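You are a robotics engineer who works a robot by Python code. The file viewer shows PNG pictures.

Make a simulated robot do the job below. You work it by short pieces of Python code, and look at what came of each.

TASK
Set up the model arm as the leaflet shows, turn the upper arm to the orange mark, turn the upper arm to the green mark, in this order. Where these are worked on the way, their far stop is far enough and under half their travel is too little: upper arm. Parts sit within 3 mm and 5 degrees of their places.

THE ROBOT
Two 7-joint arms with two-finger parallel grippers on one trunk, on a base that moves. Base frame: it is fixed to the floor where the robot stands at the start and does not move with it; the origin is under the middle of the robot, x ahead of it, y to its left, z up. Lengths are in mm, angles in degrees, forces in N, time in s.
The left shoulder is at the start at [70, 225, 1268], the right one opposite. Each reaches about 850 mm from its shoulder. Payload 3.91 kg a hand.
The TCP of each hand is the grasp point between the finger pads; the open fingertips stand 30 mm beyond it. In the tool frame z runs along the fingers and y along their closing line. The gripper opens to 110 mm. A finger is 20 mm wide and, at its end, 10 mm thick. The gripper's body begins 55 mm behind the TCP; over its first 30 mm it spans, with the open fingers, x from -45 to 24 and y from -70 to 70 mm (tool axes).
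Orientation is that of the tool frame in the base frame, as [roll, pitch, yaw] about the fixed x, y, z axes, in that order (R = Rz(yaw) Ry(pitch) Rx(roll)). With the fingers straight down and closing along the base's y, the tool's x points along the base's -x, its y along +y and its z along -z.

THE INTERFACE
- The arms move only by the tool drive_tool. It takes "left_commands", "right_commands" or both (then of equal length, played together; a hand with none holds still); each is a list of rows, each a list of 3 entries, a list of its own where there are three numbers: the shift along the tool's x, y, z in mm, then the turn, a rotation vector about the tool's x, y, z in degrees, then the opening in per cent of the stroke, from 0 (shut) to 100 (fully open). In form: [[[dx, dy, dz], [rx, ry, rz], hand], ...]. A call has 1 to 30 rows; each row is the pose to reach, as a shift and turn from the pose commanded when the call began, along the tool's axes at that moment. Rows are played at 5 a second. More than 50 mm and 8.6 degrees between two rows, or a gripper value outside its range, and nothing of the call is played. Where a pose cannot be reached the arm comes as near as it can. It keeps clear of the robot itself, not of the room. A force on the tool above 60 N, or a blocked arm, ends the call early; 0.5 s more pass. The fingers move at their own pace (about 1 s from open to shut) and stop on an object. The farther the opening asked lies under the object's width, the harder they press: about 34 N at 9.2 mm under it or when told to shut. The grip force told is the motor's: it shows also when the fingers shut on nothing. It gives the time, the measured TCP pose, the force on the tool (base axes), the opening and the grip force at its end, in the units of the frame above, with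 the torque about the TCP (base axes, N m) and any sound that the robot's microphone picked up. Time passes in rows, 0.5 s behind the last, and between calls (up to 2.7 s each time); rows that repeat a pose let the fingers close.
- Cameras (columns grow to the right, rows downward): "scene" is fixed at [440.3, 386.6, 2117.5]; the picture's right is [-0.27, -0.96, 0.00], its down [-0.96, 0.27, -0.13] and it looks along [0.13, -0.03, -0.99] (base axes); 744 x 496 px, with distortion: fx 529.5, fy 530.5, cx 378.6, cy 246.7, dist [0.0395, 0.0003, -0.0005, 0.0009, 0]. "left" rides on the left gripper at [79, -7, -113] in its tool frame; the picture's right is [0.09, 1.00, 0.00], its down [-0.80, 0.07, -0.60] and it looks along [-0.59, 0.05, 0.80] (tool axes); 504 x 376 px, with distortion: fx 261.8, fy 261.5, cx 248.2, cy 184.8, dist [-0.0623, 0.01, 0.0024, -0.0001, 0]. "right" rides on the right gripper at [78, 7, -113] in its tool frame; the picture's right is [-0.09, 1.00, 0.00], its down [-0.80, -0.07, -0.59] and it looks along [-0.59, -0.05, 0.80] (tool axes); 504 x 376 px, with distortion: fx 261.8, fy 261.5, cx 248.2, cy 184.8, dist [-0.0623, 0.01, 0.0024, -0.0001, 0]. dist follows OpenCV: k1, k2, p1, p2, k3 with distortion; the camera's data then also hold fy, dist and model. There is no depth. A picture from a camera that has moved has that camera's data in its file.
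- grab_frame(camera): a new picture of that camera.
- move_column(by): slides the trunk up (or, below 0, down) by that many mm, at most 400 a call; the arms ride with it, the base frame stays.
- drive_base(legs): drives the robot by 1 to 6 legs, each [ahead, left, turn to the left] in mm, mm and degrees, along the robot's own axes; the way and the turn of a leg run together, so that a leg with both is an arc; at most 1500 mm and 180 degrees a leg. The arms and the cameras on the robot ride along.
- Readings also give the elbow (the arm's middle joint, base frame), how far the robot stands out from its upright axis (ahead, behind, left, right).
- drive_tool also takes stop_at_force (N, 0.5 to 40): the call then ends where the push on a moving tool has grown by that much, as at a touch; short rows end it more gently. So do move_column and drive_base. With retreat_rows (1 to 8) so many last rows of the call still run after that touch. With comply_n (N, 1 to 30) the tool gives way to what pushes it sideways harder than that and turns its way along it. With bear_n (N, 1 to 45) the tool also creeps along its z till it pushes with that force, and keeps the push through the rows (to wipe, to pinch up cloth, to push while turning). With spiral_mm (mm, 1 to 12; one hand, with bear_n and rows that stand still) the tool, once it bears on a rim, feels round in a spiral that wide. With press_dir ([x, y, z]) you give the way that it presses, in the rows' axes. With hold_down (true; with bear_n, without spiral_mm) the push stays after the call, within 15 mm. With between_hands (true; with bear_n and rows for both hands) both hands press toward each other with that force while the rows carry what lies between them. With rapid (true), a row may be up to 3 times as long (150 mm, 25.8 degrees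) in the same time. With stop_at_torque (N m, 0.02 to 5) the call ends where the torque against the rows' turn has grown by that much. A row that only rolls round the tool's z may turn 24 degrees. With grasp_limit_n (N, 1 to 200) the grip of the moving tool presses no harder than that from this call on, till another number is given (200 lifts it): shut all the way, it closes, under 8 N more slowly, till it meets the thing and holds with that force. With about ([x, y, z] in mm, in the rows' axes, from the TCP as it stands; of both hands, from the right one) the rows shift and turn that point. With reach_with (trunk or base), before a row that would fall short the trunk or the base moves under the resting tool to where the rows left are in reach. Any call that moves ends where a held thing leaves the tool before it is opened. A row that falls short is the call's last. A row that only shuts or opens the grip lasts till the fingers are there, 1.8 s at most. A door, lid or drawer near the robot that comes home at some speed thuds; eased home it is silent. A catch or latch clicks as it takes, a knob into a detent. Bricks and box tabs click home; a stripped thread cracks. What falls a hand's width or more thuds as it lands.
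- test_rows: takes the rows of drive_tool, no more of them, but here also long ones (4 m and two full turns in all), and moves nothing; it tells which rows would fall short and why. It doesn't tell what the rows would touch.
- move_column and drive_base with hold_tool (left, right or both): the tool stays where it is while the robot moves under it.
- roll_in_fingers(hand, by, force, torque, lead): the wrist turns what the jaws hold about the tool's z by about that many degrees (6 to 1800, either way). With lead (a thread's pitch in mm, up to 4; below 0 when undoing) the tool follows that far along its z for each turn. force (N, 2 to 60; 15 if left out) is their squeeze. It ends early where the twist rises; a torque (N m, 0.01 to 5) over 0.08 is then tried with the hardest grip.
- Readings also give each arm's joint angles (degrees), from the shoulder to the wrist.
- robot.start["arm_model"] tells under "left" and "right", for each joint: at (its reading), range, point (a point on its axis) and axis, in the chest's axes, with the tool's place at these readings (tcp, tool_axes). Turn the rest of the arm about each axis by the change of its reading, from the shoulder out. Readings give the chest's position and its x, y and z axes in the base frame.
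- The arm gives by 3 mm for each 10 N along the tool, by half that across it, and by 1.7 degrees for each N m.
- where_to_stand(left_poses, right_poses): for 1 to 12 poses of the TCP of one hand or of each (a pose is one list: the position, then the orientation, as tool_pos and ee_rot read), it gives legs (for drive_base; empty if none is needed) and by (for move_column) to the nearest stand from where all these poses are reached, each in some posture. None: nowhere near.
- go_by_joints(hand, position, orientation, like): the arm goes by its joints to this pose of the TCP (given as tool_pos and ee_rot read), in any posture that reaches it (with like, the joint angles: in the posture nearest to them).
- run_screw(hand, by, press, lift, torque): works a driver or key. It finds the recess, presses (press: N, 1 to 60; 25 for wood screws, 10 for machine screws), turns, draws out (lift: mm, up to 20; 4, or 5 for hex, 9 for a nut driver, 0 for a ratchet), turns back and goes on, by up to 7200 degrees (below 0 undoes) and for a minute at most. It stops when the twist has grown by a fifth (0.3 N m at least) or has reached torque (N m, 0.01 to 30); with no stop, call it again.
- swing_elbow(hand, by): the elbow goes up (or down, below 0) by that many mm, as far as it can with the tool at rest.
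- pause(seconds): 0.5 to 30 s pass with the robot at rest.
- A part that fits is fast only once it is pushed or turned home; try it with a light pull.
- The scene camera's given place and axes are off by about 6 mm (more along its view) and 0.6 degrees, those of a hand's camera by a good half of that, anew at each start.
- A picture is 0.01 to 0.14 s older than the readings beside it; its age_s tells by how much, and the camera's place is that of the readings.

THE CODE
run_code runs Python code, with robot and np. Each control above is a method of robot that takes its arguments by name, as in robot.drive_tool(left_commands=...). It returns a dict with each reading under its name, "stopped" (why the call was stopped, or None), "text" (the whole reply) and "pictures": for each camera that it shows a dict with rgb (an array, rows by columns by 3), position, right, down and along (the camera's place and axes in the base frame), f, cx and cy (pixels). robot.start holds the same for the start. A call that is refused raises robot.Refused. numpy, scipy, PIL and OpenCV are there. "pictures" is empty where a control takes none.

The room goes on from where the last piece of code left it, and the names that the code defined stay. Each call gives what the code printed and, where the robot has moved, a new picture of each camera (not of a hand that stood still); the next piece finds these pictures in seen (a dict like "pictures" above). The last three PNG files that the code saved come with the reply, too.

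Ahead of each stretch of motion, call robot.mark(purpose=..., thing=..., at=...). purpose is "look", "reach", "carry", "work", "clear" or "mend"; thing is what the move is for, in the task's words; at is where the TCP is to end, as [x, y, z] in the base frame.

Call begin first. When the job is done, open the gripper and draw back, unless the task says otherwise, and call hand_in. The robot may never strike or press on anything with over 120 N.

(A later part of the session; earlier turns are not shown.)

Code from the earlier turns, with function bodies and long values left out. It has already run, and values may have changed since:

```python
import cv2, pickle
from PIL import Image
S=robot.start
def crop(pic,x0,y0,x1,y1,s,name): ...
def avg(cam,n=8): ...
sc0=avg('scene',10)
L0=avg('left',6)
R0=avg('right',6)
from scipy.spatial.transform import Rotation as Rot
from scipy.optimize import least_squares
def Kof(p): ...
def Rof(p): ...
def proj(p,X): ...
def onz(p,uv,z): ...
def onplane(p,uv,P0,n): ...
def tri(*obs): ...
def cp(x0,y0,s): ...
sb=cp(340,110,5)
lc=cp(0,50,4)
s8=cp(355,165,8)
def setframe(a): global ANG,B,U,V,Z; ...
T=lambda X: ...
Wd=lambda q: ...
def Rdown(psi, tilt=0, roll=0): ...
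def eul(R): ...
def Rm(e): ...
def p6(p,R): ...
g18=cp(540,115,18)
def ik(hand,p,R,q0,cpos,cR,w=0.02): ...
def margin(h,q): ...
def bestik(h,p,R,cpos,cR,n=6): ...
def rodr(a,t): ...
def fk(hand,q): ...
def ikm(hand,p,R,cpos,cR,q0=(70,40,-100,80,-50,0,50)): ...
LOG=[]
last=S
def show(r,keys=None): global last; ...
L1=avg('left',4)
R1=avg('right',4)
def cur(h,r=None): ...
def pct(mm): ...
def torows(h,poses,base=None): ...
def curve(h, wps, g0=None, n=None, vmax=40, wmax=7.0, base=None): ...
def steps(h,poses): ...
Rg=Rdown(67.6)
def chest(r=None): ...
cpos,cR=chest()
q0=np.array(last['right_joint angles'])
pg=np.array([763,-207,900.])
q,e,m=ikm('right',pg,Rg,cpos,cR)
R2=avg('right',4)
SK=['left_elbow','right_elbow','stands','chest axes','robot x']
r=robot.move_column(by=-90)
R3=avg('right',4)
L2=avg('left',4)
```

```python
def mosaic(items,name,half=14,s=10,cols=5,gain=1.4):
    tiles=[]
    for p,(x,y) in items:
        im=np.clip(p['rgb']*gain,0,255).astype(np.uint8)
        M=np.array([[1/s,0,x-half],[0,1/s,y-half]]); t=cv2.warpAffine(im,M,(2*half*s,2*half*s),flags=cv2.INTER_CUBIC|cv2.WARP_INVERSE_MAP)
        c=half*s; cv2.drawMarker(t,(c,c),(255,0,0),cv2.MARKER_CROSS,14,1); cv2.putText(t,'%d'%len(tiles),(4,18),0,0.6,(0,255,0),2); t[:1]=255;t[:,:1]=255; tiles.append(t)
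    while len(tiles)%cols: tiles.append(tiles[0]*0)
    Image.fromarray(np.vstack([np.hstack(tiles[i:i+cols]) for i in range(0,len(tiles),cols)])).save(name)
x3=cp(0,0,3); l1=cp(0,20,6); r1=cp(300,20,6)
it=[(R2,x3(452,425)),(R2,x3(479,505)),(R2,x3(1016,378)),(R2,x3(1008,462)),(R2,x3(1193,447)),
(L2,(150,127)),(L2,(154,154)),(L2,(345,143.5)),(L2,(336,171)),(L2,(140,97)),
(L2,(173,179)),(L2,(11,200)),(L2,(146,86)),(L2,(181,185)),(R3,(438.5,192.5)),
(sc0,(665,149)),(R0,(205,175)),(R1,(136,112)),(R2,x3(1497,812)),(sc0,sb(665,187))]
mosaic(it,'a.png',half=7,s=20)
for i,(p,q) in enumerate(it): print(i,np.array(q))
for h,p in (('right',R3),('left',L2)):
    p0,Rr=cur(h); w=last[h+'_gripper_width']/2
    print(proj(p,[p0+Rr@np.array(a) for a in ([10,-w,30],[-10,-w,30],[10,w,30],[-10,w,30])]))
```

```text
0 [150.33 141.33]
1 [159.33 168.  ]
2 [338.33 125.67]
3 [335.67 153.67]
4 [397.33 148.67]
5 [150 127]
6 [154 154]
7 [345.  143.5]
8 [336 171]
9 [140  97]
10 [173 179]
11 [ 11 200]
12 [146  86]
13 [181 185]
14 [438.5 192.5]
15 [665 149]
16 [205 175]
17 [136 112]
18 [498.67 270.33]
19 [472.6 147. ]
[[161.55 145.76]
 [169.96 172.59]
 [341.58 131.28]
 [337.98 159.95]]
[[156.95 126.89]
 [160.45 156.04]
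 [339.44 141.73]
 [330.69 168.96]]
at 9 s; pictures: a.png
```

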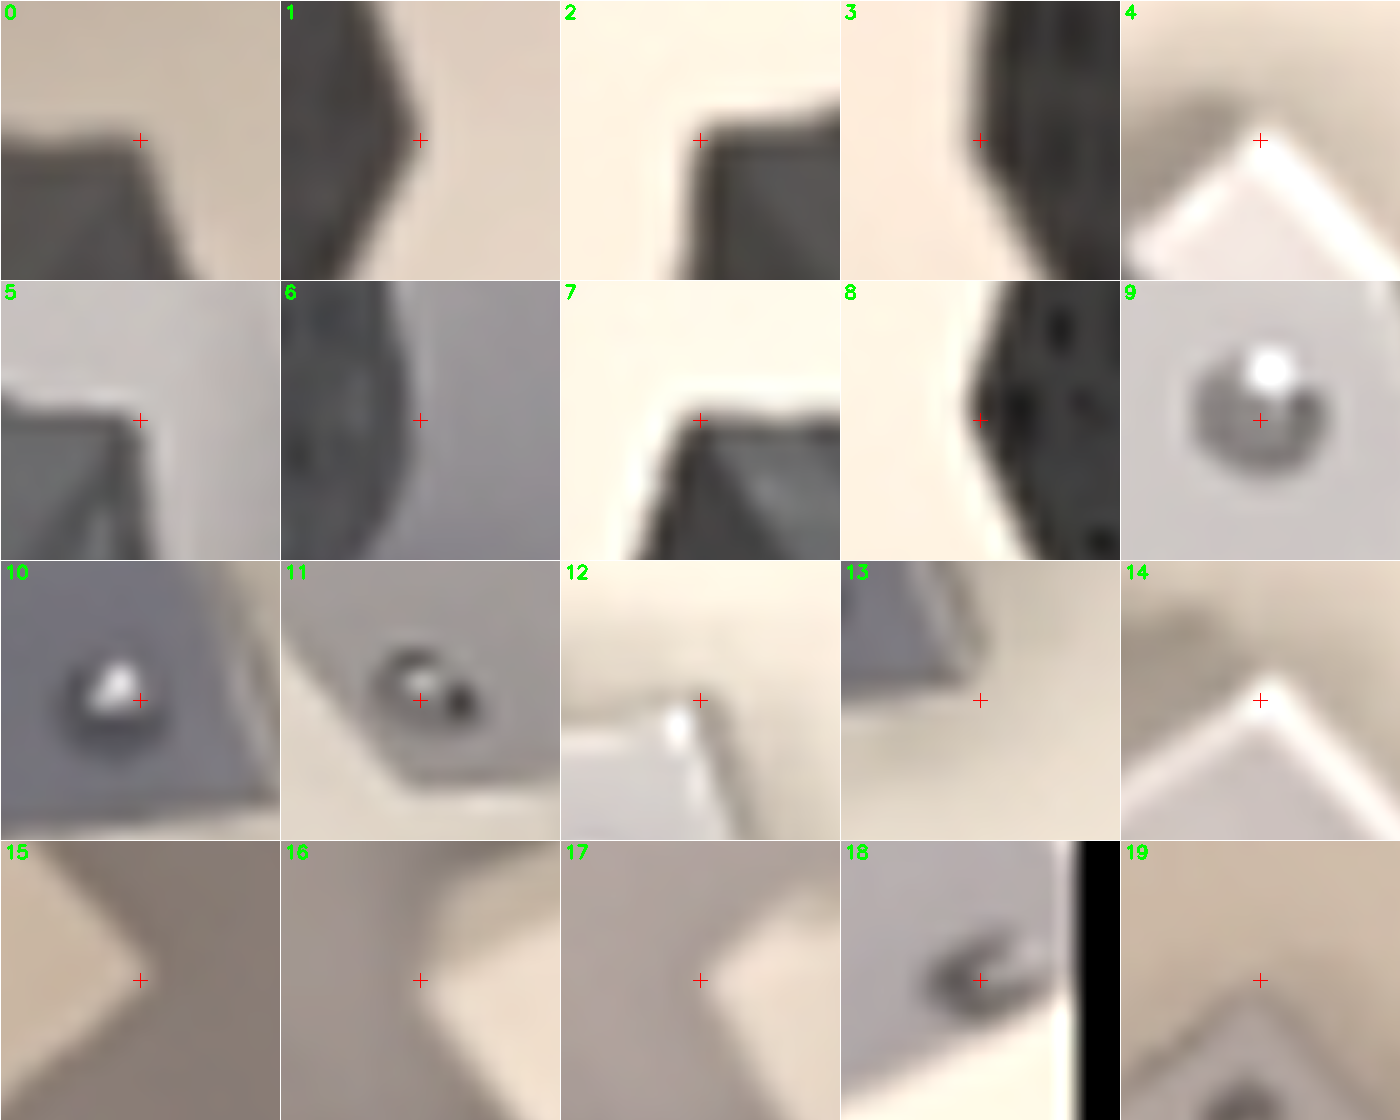

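```python
VW={}  # name -> (cam, pic, tool p, tool R)
def addview(n,cam,p,r): VW[n]=(cam,p)+(cur(cam,r) if cam!='scene' else (None,None))
addview('sc0','scene',sc0,S); addview('L0','left',L0,S); addview('R0','right',R0,S)
addview('L1','left',L1,LOG[0]); addview('R1','right',R1,LOG[0]); addview('R2','right',R2,LOG[1]); addview('R3','right',R3,LOG[2]); addview('L2','left',L2,LOG[2])
for n,(c,p,tp,tR) in VW.items():
    if tp is not None: print(n,tR.T@(p['position']-tp),Rot.from_matrix(tR.T@Rof(p)).as_rotvec(degrees=True))
a3=cp(190,70,10); a2=cp(205,60,14)
OBS=[]
def ob(v,sig=0.4,**k):
    for n,uv in k.items(): OBS.append((v,n,np.array(uv,float),sig))
ob('sc0',S1=sb(315,912),S2=sb(111,661),S3=sb(868,463),S4=sb(661,223),C1=sb(311,950),C2=sb(77,657),C3=sb(902,467),C4=sb(664,187),TC=(666,148.7),TL=g18(466,290),TR=g18(445,542))
ob('L0',S1=lc(861,274),S2=lc(967,526),S3=lc(280,467),C1=lc(876,238),C2=lc(995,538),C3=lc(249,455))
ob('L1',S1=l1(934,375),S2=l1(1084,823),S4=l1(217,942),C1=l1(966,319),C2=l1(1136,848),C4=l1(214,975))
ob('L2',S1=(140,96.6),S2=(171.7,179.4),S4=(11.4,199.6),C1=(145.3,86.4),C2=(180.6,184.2))
ob('R0',TC=(205,175.3))
ob('R1',S1=r1(1078,290),S3=r1(97,574),S4=r1(162,909),C1=r1(1118,242),C3=r1(57,549),C4=r1(135,934),TC=(136,111.5))
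ob('R2',C3=(397.4,149),S4=(499,270),TL=a2(336,587),TR=a2(908,540))
ob('R3',C3=(438.7,192.7),TL=a3(320,763),TR=a3(904,718))
TIP={'right':('R3',109.5,[(150.3,141.4),(159.5,168),(338.2,125.1),(335.3,154)]),'left':('L2',110.2,[(150,126.7),(153.7,155),(344.3,143.1),(335.1,170.6)])}
def corr(p,x):
    q=dict(p); R=Rof(p); q['position']=p['position']+R@x[:3]; R=R@Rot.from_rotvec(np.radians(x[3:6])).as_matrix(); q['right'],q['down'],q['along']=R.T; return q
CAL={c:np.zeros(6) for c in ('scene','left','right')}
def bundle(verbose=True):
    global PT,CAL,CV,TIPG
    names=sorted({o[1] for o in OBS}); names=[n for n in names if sum(o[1]==n for o in OBS)>1]
    X0=[tri(*[(VW[o[0]][1],o[2]) for o in OBS if o[1]==n])[0] for n in names]
    vs=[v for v in VW if VW[v][0]!='scene' and any(o[0]==v for o in OBS)]
    def unpack(x):
        cal=dict(scene=x[0:6],left=x[6:12],right=x[12:18]); tip=x[18:21]; pv=dict(zip(vs,x[21:21+6*len(vs)].reshape(-1,6))); pt=dict(zip(names,x[21+6*len(vs):].reshape(-1,3))); return cal,tip,pv,pt
    byv={v:[o for o in OBS if o[0]==v and o[1] in names] for v in VW}
    def f(x):
        cal,tip,pv,pt=unpack(x); res=[]
        for v,os in byv.items():
            if not os: continue
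            c=corr(VW[v][1],cal[VW[v][0]]+pv.get(v,0))
            res.append(((proj(c,[pt[o[1]] for o in os])-[o[2] for o in os])/np.array([o[3] for o in os])[:,None]).ravel())
        for h,(v,w,uv) in TIP.items():
            c=corr(VW[v][1],cal[h]); w=w/2+tip[1]; a=10+tip[0]; z=30+tip[2]
            res.append((proj(c,[VW[v][2]+VW[v][3]@np.array(q) for q in ([a,-w,z],[-a,-w,z],[a,w,z],[-a,w,z])])-uv).ravel()/0.4)
        res.append(cal['scene']/[4,4,8,.4,.4,.4]); res.append(cal['left']/[2,2,3,.25,.25,.25]); res.append(cal['right']/[2,2,3,.25,.25,.25]); res.append(tip/[1,1.5,3])
        for v in vs: res.append(pv[v]/[.3,.3,.3,.06,.06,.06])
        for g in (['S1','S2','S3','S4'],['C1','C2','C3','C4']):
            z=np.array([pt[n][2] for n in g]); res.append((z-z.mean())/0.3)
        return np.concatenate(res)
    r=least_squares(f,np.r_[np.zeros(21+6*len(vs)),np.ravel(X0)],loss='soft_l1',f_scale=2,x_scale='jac')
    CAL,TIPG,pv,PT=unpack(r.x); CV={v:corr(VW[v][1],CAL[VW[v][0]]+pv.get(v,0)) for v in VW}
    sd=np.sqrt(np.diag(np.linalg.inv(r.jac.T@r.jac)))
    print('cost',r.cost,len(r.fun)-len(r.x),CAL,TIPG); print('sd',sd[6:21])
    if verbose:
        for n in names: print(n,PT[n],T(PT[n]),[ (o[0],round(float(np.linalg.norm(proj(CV[o[0]],PT[n])[0]-o[2])),1)) for o in OBS if o[1]==n])
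bundle()
```

```text
L0 [  78.1    -6.1  -113.66] [-29.53 -26.95  81.85]
R0 [  78.8    5.  -112.7] [-27.61 -30.08  91.54]
L1 [  77.2    -8.45 -113.05] [-29.56 -26.95  81.88]
R1 [  78.08    5.2  -113.76] [-27.6  -30.2   91.48]
R2 [  80.45    6.57 -114.99] [-27.62 -30.16  91.52]
R3 [  80.46    5.06 -113.1 ] [-27.56 -30.08  91.56]
L2 [  77.96   -6.8  -113.26] [-29.45 -27.06  81.8 ]
cost 1177.5386436666522 77 {'scene': array([-0.88, -0.18, -4.4 , -0.1 , -0.23, -0.16]), 'left': array([ 1.61, -0.67,  3.35,  0.09, -0.3 , -0.33]), 'right': array([3.46, 3.7 , 0.65, 0.22, 0.29, 0.26])} [-0.2   2.53  0.39]
sd [0.37 1.13 1.92 0.14 0.11 0.09 0.44 1.13 1.97 0.12 0.13 0.09 0.18 0.85 2.07]
C1 [465.06 323.31 731.02] [-113.31  554.95  731.02] [('sc0', 0.2), ('L0', 0.1), ('L1', 0.1), ('L2', 0.5), ('R1', 0.7)]
C2 [647.23 401.63 730.9 ] [-113.3   753.25  730.9 ] [('sc0', 0.5), ('L0', 0.5), ('L1', 0.6), ('L2', 0.3)]
C3 [627.14 -51.04 730.6 ] [294.62 555.98 730.6 ] [('sc0', 0.5), ('L0', 0.5), ('R1', 0.6), ('R2', 0.3), ('R3', 0.7)]
C4 [808.95  28.07 730.92] [293.76 754.25 730.92] [('sc0', 0.0), ('L1', 0.6), ('R1', 0.4)]
S1 [482.99 316.21 736.49] [-99.7  568.62 736.49] [('sc0', 0.1), ('L0', 0.3), ('L1', 0.1), ('L2', 0.3), ('R1', 0.7)]
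S2 [637.11 383.39 736.58] [-100.54  736.74  736.58] [('sc0', 0.6), ('L0', 0.2), ('L1', 0.3), ('L2', 0.4)]
S3 [633.25 -31.45 736.49] [279.03 569.32 736.49] [('sc0', 0.2), ('L0', 0.8), ('R1', 0.6)]
S4 [786.6   37.98 737.07] [275.83 737.63 737.07] [('sc0', 0.8), ('L1', 0.4), ('L2', 0.0), ('R1', 1.5), ('R2', 197.5)]
TC [ 665.48 -470.07  721.17] [694.72 425.67 721.17] [('sc0', 0.3), ('R0', 0.2), ('R1', 0.2)]
TL [ 777.32 -209.7   768.27] [499.71 631.27 768.27] [('sc0', 0.7), ('R2', 0.3), ('R3', 0.2)]
TR [ 741.25 -194.69  768.71] [471.67 604.05 768.71] [('sc0', 0.4), ('R2', 0.2), ('R3', 0.2)]
at 9 s; pictures: none, as the robot has not moved
```

```python
g=robot.grab_frame(camera='right'); print(g['text'], g.keys()); print(g['pictures']['right']['position'],R3['position'],seen.keys())
OBS=[(o[0],'S1',o[2],1.0) if (o[0],o[1])==('R2','S4') else o for o in OBS]
```

```text
taken dict_keys(['stopped', 'text', 'taken', 'pictures'])
[ 727.3 -279.3  923.9] [ 727.3 -279.3  923.9] dict_keys(['scene', 'right', 'left'])
at 9 s; pictures: none, as the robot has not moved
```

```python
MNT={}
for h in ('left','right'):
    vs=[v for v in VW.values() if v[0]==h]
    MNT[h]=(np.array([78.5,-6.9 if h=='left' else 6.9,-113.2]),Rot.from_matrix([v[3].T@Rof(v[1]) for v in vs]).mean().as_matrix())
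RAW={}
def addview(n,cam,p,r):
    RAW[n]=(cam,p,r)
    if cam=='scene': VW[n]=(cam,p,None,None); return
    tp,tR=cur(cam,r); tR=Rot.from_matrix([tR,Rof(p)@MNT[cam][1].T]).mean().as_matrix()
    q=dict(p); q['position']=tp+tR@MNT[cam][0]; q['right'],q['down'],q['along']=(tR@MNT[cam][1]).T
    VW[n]=(cam,q,tp,tR); CV[n]=corr(q,CAL[cam]); return CV[n]
addview('L0','left',L0,S); addview('R0','right',R0,S)
addview('L1','left',L1,LOG[0]); addview('R1','right',R1,LOG[0]); addview('R2','right',R2,LOG[1]); addview('R3','right',R3,LOG[2]); addview('L2','left',L2,LOG[2])
bundle()
c=CV['R3']; zt_=(PT['TL'][2]+PT['TR'][2])/2; mid=(PT['TL']+PT['TR'])/2; d=PT['TL']-PT['TR']; print(mid,np.linalg.norm(d),np.degrees(np.arctan2(d[1],d[0])))
e1=d/np.linalg.norm(d); e1[2]=0; e2=np.cross(Z,e1); Bg=np.array([e1,e2,Z]).T
for q in [(260,680),(352,675),(380,845),(290,851),(857,635),(944,630),(950,800),(867,806)]: print((onz(c,a3(*q),zt_)-mid)@Bg)
for dz in (7,9,11):
    print(dz,[((onz(c,a3(*q),zt_-dz)-mid)@Bg)[:2] for q in [(218,638),(985,580),(982,720),(240,773),(600,842),(1003,620),(212,680)]])
for zz in (721,724,727): print(zz,(onz(c,a3(860,272),zz)-mid)@Bg)
```

```text
cost 21.553849880474843 77 {'scene': array([-1.14,  0.11, -5.9 , -0.01, -0.25, -0.07]), 'left': array([ 1.23,  0.18,  4.89,  0.09, -0.25, -0.33]), 'right': array([ 1.73,  1.59,  0.85, -0.07,  0.21,  0.22])} [-0.31  1.74 -0.75]
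sd [0.33 1.07 1.92 0.14 0.1  0.09 0.37 1.05 1.97 0.11 0.11 0.09 0.17 0.8  1.92]
C1 [466.51 323.39 729.06] [-112.81  556.32  729.06] [('sc0', 0.0), ('L0', 0.1), ('L1', 0.4), ('L2', 0.2), ('R1', 0.4)]
C2 [648.98 402.15 729.09] [-113.09  755.06  729.09] [('sc0', 0.4), ('L0', 0.5), ('L1', 0.7), ('L2', 0.3)]
C3 [628.38 -50.53 729.1 ] [294.65 557.31 729.1 ] [('sc0', 0.4), ('L0', 0.4), ('R1', 0.2), ('R2', 0.3), ('R3', 0.1)]
C4 [811.4   27.32 729.13] [295.43 756.2  729.13] [('sc0', 0.1), ('L1', 0.5), ('R1', 0.5)]
S1 [485.19 316.02 731.24] [-98.66 570.56 731.24] [('sc0', 0.1), ('L0', 0.3), ('L1', 0.1), ('L2', 0.1), ('R1', 0.1), ('R2', 0.3)]
S2 [640.83 383.6  731.2 ] [-99.26 740.25 731.2 ] [('sc0', 0.4), ('L0', 0.1), ('L1', 0.3), ('L2', 0.2)]
S3 [635.93 -32.75 731.17] [281.29 571.27 731.17] [('sc0', 0.2), ('L0', 0.4), ('R1', 0.1)]
S4 [792.28  34.58 731.29] [281.2  741.51 731.29] [('sc0', 0.2), ('L1', 0.5), ('L2', 0.1), ('R1', 0.4)]
TC [ 666.43 -471.    721.75] [695.94 426.17 721.75] [('sc0', 0.2), ('R0', 0.2), ('R1', 0.4)]
TL [ 777.72 -209.63  769.25] [499.8  631.66 769.25] [('sc0', 0.4), ('R2', 0.2), ('R3', 0.1)]
TR [ 742.09 -194.82  769.57] [472.12 604.78 769.57] [('sc0', 0.3), ('R2', 0.2), ('R3', 0.1)]
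[ 759.9  -202.22  769.41] 38.582786617567706 -22.57552301894932
[22.29 -6.37  0.  ]
[16.29 -6.17  0.  ]
[16.12  6.54  0.  ]
[22.25  6.44  0.  ]
[-16.44  -6.1    0.  ]
[-22.04  -5.97   0.  ]
[-22.35   6.51   0.  ]
[-16.78   6.49   0.  ]
7 [array([25.8 , -6.39]), array([-25.61,  -6.04]), array([-25.42,   4.35]), array([25.96,  3.86]), array([ 1.52, 11.61]), array([-26.83,  -3.03]), array([26.71, -3.35])]
9 [array([26.16, -5.48]), array([-25.88,  -5.13]), array([-25.69,   5.39]), array([26.33,  4.9 ]), array([ 1.59, 12.74]), array([-27.11,  -2.08]), array([27.09, -2.41])]
11 [array([26.53, -4.58]), array([-26.15,  -4.22]), array([-25.96,   6.43]), array([26.7 ,  5.93]), array([ 1.66, 13.87]), array([-27.39,  -1.14]), array([27.47, -1.46])]
721 [-21.45 -13.99 -48.41]
724 [-21.19 -14.96 -45.41]
727 [-20.93 -15.93 -42.41]
at 9 s; pictures: none, as the robot has not moved
```

```python
CMD={}
def go(h,poses,base=None,**kw):
    rows=torows(h,poses,base); r=robot.drive_tool(**{h+'_commands':rows},**kw)
    CMD[h]=poses[-1]; o='left' if h=='right' else 'right'; show(r,SK+[o+'_']); p,R=cur(h)
    print('uvz',T(p),'err uvz',T(p-poses[-1][0]),'rot err uvz',T(Rot.from_matrix(R@poses[-1][1].T).as_rotvec(degrees=True)),'F uvz',T(r[h+'_ft_force']),'M uvz',T(r[h+'_wrist_torque'])); return r
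pG=np.array([759.9,-202.2,760.5]); RG=Rdown(67.4)
ps=curve('right',[(pG,RG,70)],n=5)
ps+=[(pG,RG,62),(pG,RG,0)]
robot.mark(purpose='reach',thing='gripper',at=[float(x) for x in pG])
r=go('right',ps)
R4=avg('right',4); addview('R4','right',R4,r)
crop(np.clip(R4['rgb']*1.5,0,255).astype(np.uint8),160,100,340,220,7,'a.png')
```

```text
t: 11.2
right_tool_pos: [760.3, -201.6, 761.5]
right_ee_rot: [-179.7, 0.0, -112.6]
right_ft_force: [0.3, 0.0, -1.2]
right_mean force: [0.15, -0.16, 0.38]
right_wrist_torque: [0.02, -0.05, 0.0]
right_gripper_width: 55.9
right_grip_force: 33.3
right_joint angles: [85.2, 31.5, -120.7, 47.0, -61.4, 18.3, 54.0]
right joints allow a turn about the tool's z of: [140.0, -240.0]
trunk travel left (down, up): [-673.0, 267.0]
chest position: [110.6, 45.9, 1177.7]
uvz [485.54 618.83 761.5 ] err uvz [-0.39  0.6   1.  ] rot err uvz [ 0.21 -0.22 -0.  ] F uvz [ 0.12  0.28 -1.2 ] M uvz [ 0.05 -0.    0.  ]
at 11 s; pictures: scene, right, a.png
```

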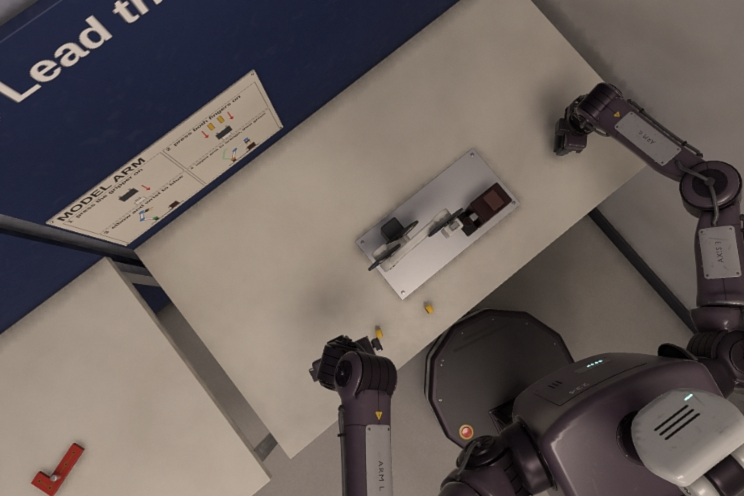

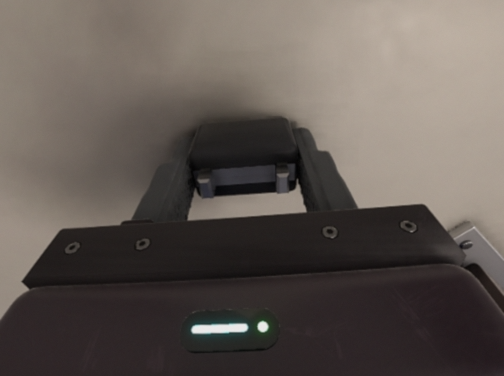

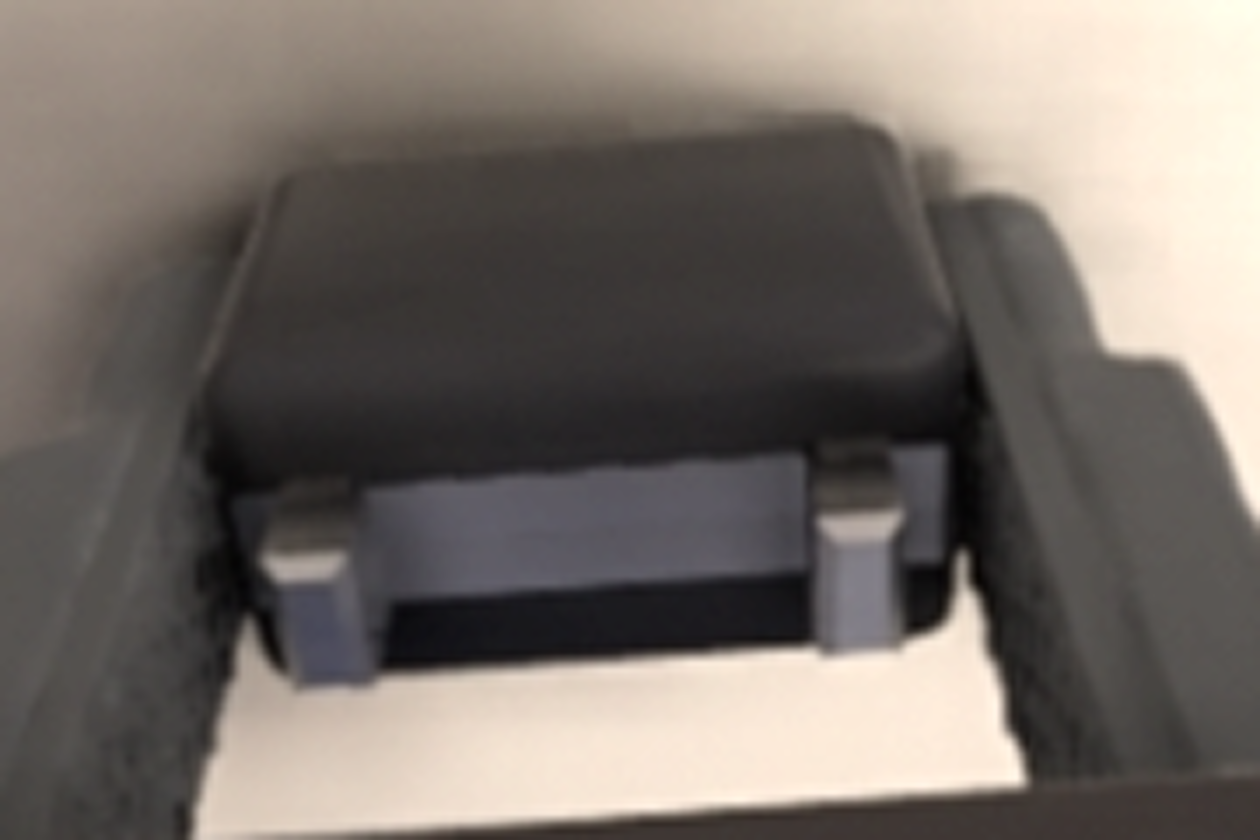

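```python
a4=cp(160,100,7); c=CV['R4']; tp,tR=VW['R4'][2:]
for q in [(319,633),(858,597)]: print(tR.T@(onz(c,a4(*q),769.4)-tp))
pc=[PT[n] for n in ('S1','S2','S3','S4')]; d=pc[2]-pc[0]+pc[3]-pc[1]; print(np.degrees(np.arctan2(d[1],d[0]))+90); d=pc[1]-pc[0]+pc[3]-pc[2]; print(np.degrees(np.arctan2(d[1],d[0])))
setframe(23.4)
print('elbow pin',*(lambda a:(T(a[0]),a[1]))(tri((CV['sc0'],s8(300,818)),(CV['L0'],lc(843,635)))))
print('sh pin',*(lambda a:(T(a[0]),a[1]))(tri((CV['R1'],r1(963,615)),(CV['L0'],lc(777,514)))))
for z in (940,960,980,1000): print(z,'peg',T(onz(CV['sc0'],s8(795,485),z+40)),'dial ends',T(onz(CV['sc0'],s8(590,570),z)),T(onz(CV['sc0'],s8(860,347),z)))
for v in (622,626,630):
    print(v,[T(onplane(CV['L1'],l1(*q),V*v,V)) for q in [(0,1055),(110,1033),(178,1080),(110,1190),(0,1265)]])
```

```text
[ -2.67 -20.1   -7.78]
[-2.89 19.05 -8.02]
23.415822724501254
23.38330141965464
elbow pin [-93.95 626.32 952.45] [0.07 0.07]
sh pin [-22.29 656.88 797.58] [0.88 0.88]
940 peg [ 66.69 610.56 980.  ] dial ends [ 14.91 630.08 940.  ] [115.09 631.26 940.  ]
960 peg [  62.35  609.64 1000.  ] dial ends [ 11.59 628.86 960.  ] [110.08 630.01 960.  ]
980 peg [  58.01  608.71 1020.  ] dial ends [  8.27 627.63 980.  ] [105.07 628.77 980.  ]
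1000 peg [  53.67  607.79 1040.  ] dial ends [   4.96  626.41 1000.  ] [ 100.06  627.52 1000.  ]
622 [array([ 62.98, 622.  , 990.87]), array([ 36.11, 622.  , 987.74]), array([   1.01,  622.  , 1009.84]), array([ -10.46,  622.  , 1044.21]), array([  -1.68,  622.  , 1062.58])]
626 [array([ 72.12, 626.  , 984.35]), array([ 44.58, 626.  , 981.14]), array([   8.58,  626.  , 1003.81]), array([  -3.17,  626.  , 1039.05]), array([   5.82,  626.  , 1057.88])]
630 [array([ 81.27, 630.  , 977.83]), array([ 53.04, 630.  , 974.54]), array([ 16.16, 630.  , 997.77]), array([   4.11,  630.  , 1033.88]), array([  13.33,  630.  , 1053.18])]
at 11 s; pictures: none, as the robot has not moved
```

```python
robot.mark(purpose='carry',thing='gripper',at=[float(x) for x in Wd([47,606,1100])])
r=robot.move_column(by=250); show(r,SK)
R5=avg('right',4); addview('R5','right',R5,r); L3=avg('left',4); addview('L3','left',L3,r)
crop(L3,0,0,504,376,3,'a.png'); crop(R5,0,0,504,376,3,'b.png')
```

```text
t: 14.9
left_tool_pos: [382.6, 475.2, 1298.0]
left_ee_rot: [-179.9, -0.1, -170.1]
left_ft_force: [-0.1, -0.4, -0.2]
left_wrist_torque: [0.0, 0.01, 0.01]
left_gripper_width: 110.2
left_grip_force: 0.1
left_joint angles: [8.6, 132.3, -3.7, 127.3, -66.3, 36.2, 130.5]
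right_tool_pos: [761.8, -202.8, 1009.5]
right_ee_rot: [-179.7, -0.1, -112.6]
right_ft_force: [-0.3, 0.3, -0.9]
right_wrist_torque: [0.03, 0.01, 0.0]
right_gripper_width: 55.9
right_grip_force: 34.1
right_joint angles: [85.0, 31.6, -120.8, 47.1, -61.2, 18.3, 54.1]
trunk travel left (down, up): [-923.0, 17.0]
chest position: [110.8, 46.0, 1428.5]
at 15 s; pictures: scene, right, left, a.png, b.png
```

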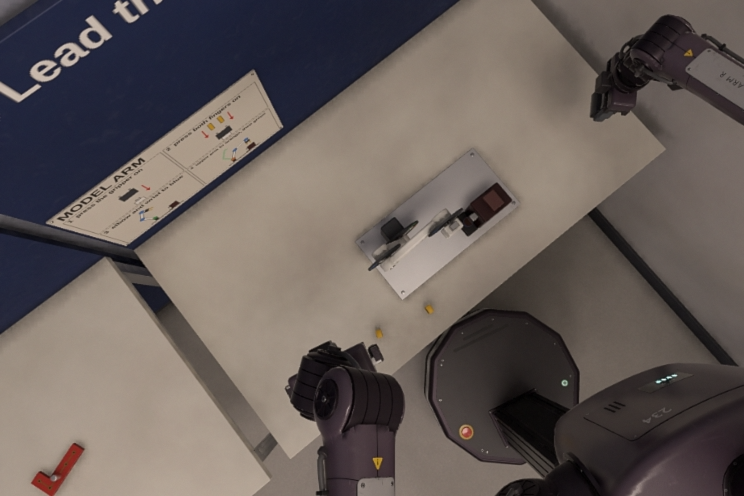

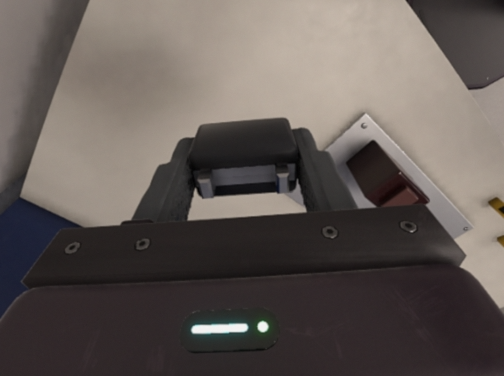

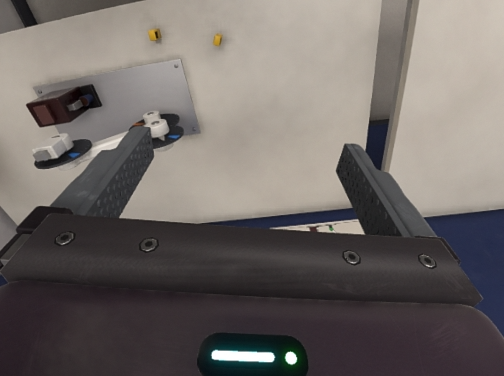

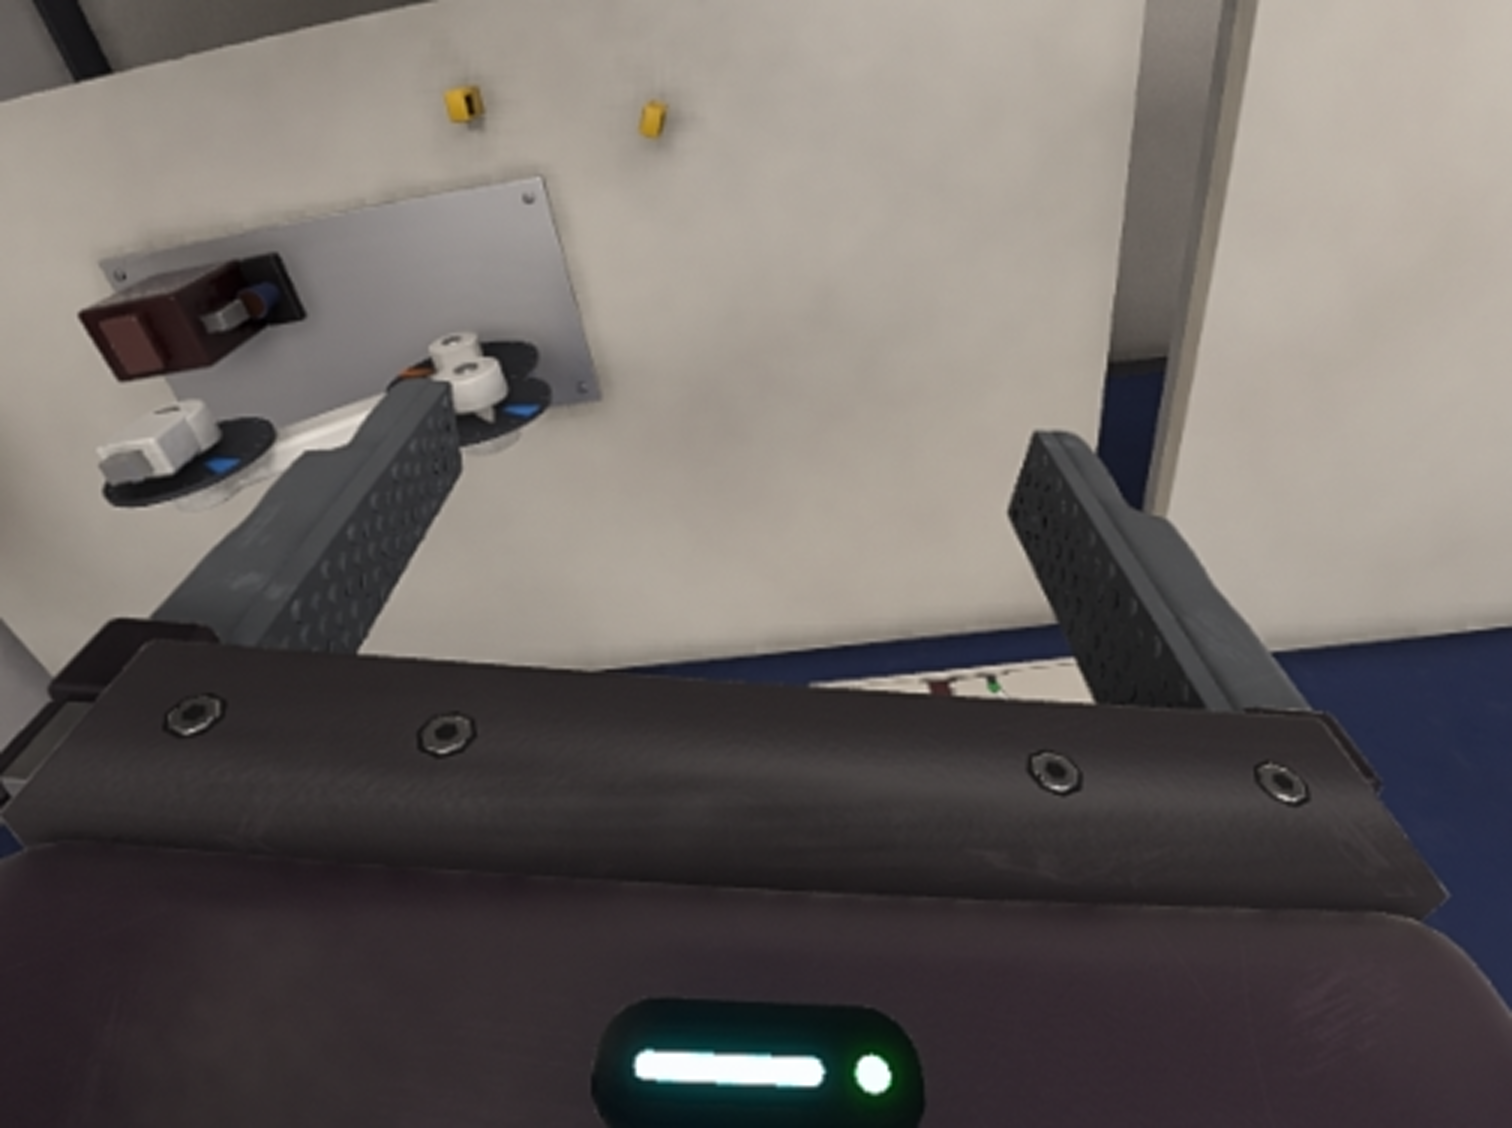

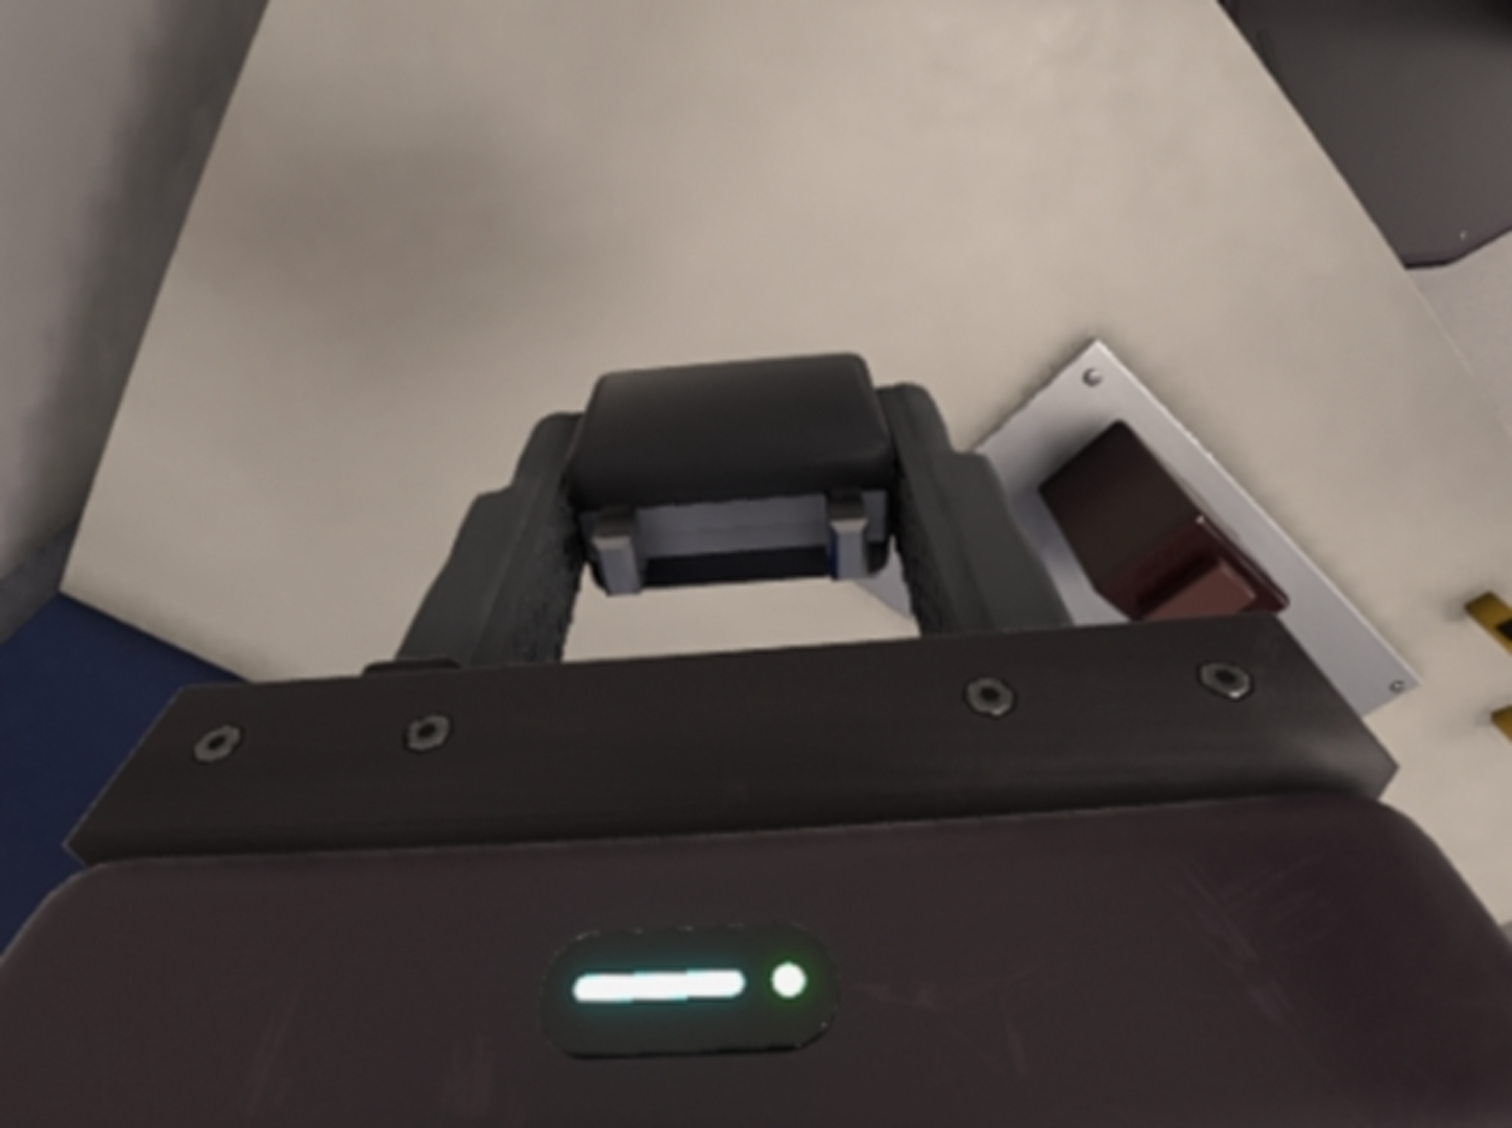

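```python
ob('R5',S3=x3(1092,377),C3=x3(1098,340),S1=x3(1398,686),C1=x3(1420,683))
ob('L3',S1=x3(528,197),S2=x3(582,387),S3=x3(120,274),C1=x3(541,177),C2=x3(601,400),C3=x3(99,260))
ob('R4',C3=(463.5,221),S3=(466.5,244.5),sig=1.0)
ob('L3',EP=x3(466,369),SP=x3(453,342)); ob('L0',EP=lc(843,635),SP=lc(777,514)); ob('R1',SP=r1(963,615)); ob('sc0',EP=s8(300,818),sig=.6)
bundle()
X,e=tri((CV['L3'],x3(123,467)),(CV['sc0'],s8(797,487))); print(T(X),e)
print('wrist pin',[T(onplane(CV['L3'],x3(168,410),V*v,V)) for v in (590,595)])
crop(L3,20,115,110,180,14,'a.png')
peg=T(X)
ph=Wd([peg[0],peg[1],peg[2]+39+60])
ps=curve('right',[(Wd([270,612,ph[2]-25]),Rdown(45),0),(ph,Rdown(ANG),0)],g0=0); print(steps('right',ps))
print(robot.test_rows(right_commands=torows('right',ps+[(ph-[0,0,75],Rdown(ANG),0)]))['text'])
cpos,cR=chest(); print(ikm('right',ph,Rdown(ANG),cpos,cR))
```

```text
cost 52.73137361196083 107 {'scene': array([-1.63, -0.86, -5.53, -0.03, -0.24, -0.05]), 'left': array([ 1.24,  0.39,  5.23,  0.15, -0.24, -0.35]), 'right': array([ 1.65,  1.74,  1.26, -0.02,  0.24,  0.21])} [-0.35  1.57 -0.91]
sd [0.28 1.06 1.87 0.12 0.08 0.08 0.32 1.05 1.91 0.1  0.09 0.08 0.16 0.74 1.89]
C1 [467.11 323.63 728.48] [-111.5   557.22  728.48] [('sc0', 0.1), ('L0', 0.3), ('L1', 0.5), ('L2', 0.4), ('R1', 0.3), ('R5', 0.6), ('L3', 0.4)]
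C2 [649.59 402.37 728.43] [-111.29  755.96  728.43] [('sc0', 0.4), ('L0', 0.4), ('L1', 0.8), ('L2', 0.2), ('L3', 0.3)]
C3 [628.66 -50.68 728.36] [296.18 556.83 728.36] [('sc0', 0.4), ('L0', 0.6), ('R1', 0.1), ('R2', 0.6), ('R3', 0.2), ('R5', 0.1), ('L3', 0.2), ('R4', 9.2)]
C4 [811.87  27.4  728.49] [297.29 755.98 728.49] [('sc0', 0.1), ('L1', 0.6), ('R1', 0.4)]
EP [538.96 335.23 951.02] [-93.62 627.77 951.02] [('L3', 0.3), ('L0', 0.1), ('sc0', 0.4)]
S1 [485.35 316.11 731.23] [-97.36 570.97 731.23] [('sc0', 0.1), ('L0', 0.3), ('L1', 0.1), ('L2', 0.0), ('R1', 0.1), ('R2', 0.4), ('R5', 0.2), ('L3', 0.1)]
S2 [640.85 383.76 731.17] [-97.68 740.55 731.17] [('sc0', 0.5), ('L0', 0.1), ('L1', 0.3), ('L2', 0.2), ('L3', 0.1)]
S3 [636.22 -32.46 731.19] [282.46 571.   731.19] [('sc0', 0.2), ('L0', 0.5), ('R1', 0.2), ('R5', 0.7), ('L3', 0.2), ('R4', 2.2)]
S4 [792.51  34.85 731.24] [282.76 741.17 731.24] [('sc0', 0.1), ('L1', 0.4), ('L2', 0.1), ('R1', 0.4)]
SP [594.98 281.99 797.  ] [-22.5  658.04 797.  ] [('L3', 0.4), ('L0', 0.2), ('R1', 0.6)]
TC [ 666.61 -470.9   721.23] [696.91 424.77 721.23] [('sc0', 0.2), ('R0', 0.1), ('R1', 0.3)]
TL [ 777.96 -209.55  768.77] [501.28 630.75 768.77] [('sc0', 0.3), ('R2', 0.2), ('R3', 0.1)]
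TR [ 742.32 -194.74  769.07] [473.54 603.93 769.07] [('sc0', 0.2), ('R2', 0.2), ('R3', 0.1)]
[  46.31  606.44 1073.43] [0.38 0.38]
wrist pin [array([  26.31,  590.  , 1048.58]), array([  39.29,  595.  , 1034.15])]
(16, np.float64(35.74224512878237), np.float64(3.2994342822984044))
every row is in reach
(array([ 109.08,   -5.6 , -115.16,   75.18,  -68.39,   25.02,  157.91]), np.float64(0.005825151602018008), np.float64(14.08635812450072))
at 15 s; pictures: scene, a.png
```

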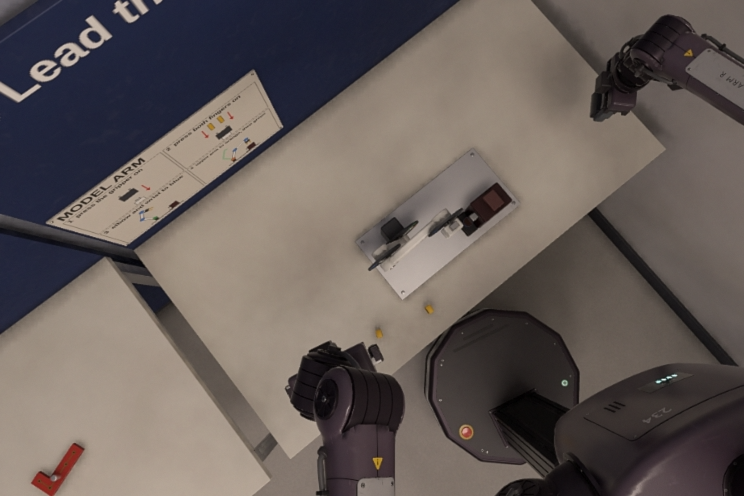

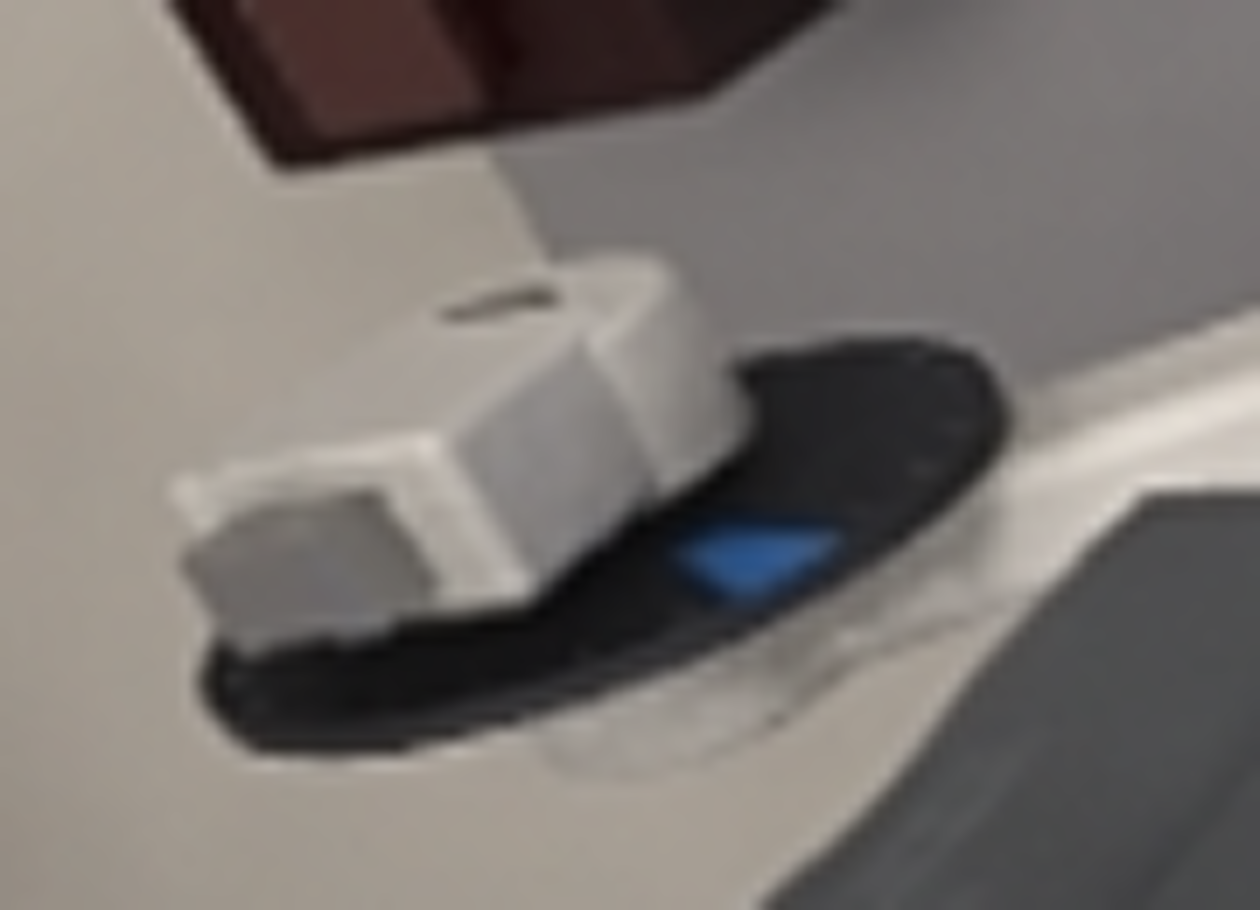

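```python
OBS=[o for o in OBS if o[0]!='R4']
ph=Wd([46,604,1168])
ps=curve('right',[(Wd([270,612,ph[2]-25]),Rdown(45),0),(ph,Rdown(ANG),0)],g0=0)
r=go('right',ps)
R6=avg('right',4); addview('R6','right',R6,r); L4=avg('left',4); addview('L4','left',L4,r)
crop(R6,170,40,340,170,8,'a.png'); crop(L4,0,100,140,220,9,'b.png')
```

```text
t: 19.1
right_tool_pos: [572.7, 197.2, 1172.2]
right_ee_rot: [179.9, 0.0, -156.5]
right_ft_force: [0.4, -0.1, -1.2]
right_wrist_torque: [0.01, 0.01, 0.0]
right_gripper_width: 55.9
right_grip_force: 34.0
right_joint angles: [106.1, -3.4, -110.4, 75.7, -72.8, 20.7, 155.8]
right joints allow a turn about the tool's z of: [20.0, -180.0]
trunk travel left (down, up): [-923.0, 17.0]
chest position: [109.4, 48.9, 1428.6]
uvz [  46.47  603.92 1172.2 ] err uvz [ 0.47 -0.08  4.2 ] rot err uvz [-0.   0.1  0.1] F uvz [ 0.25  0.33 -1.2 ] M uvz [-0.01  0.01  0.  ]
at 19 s; pictures: scene, right, a.png, b.png
```

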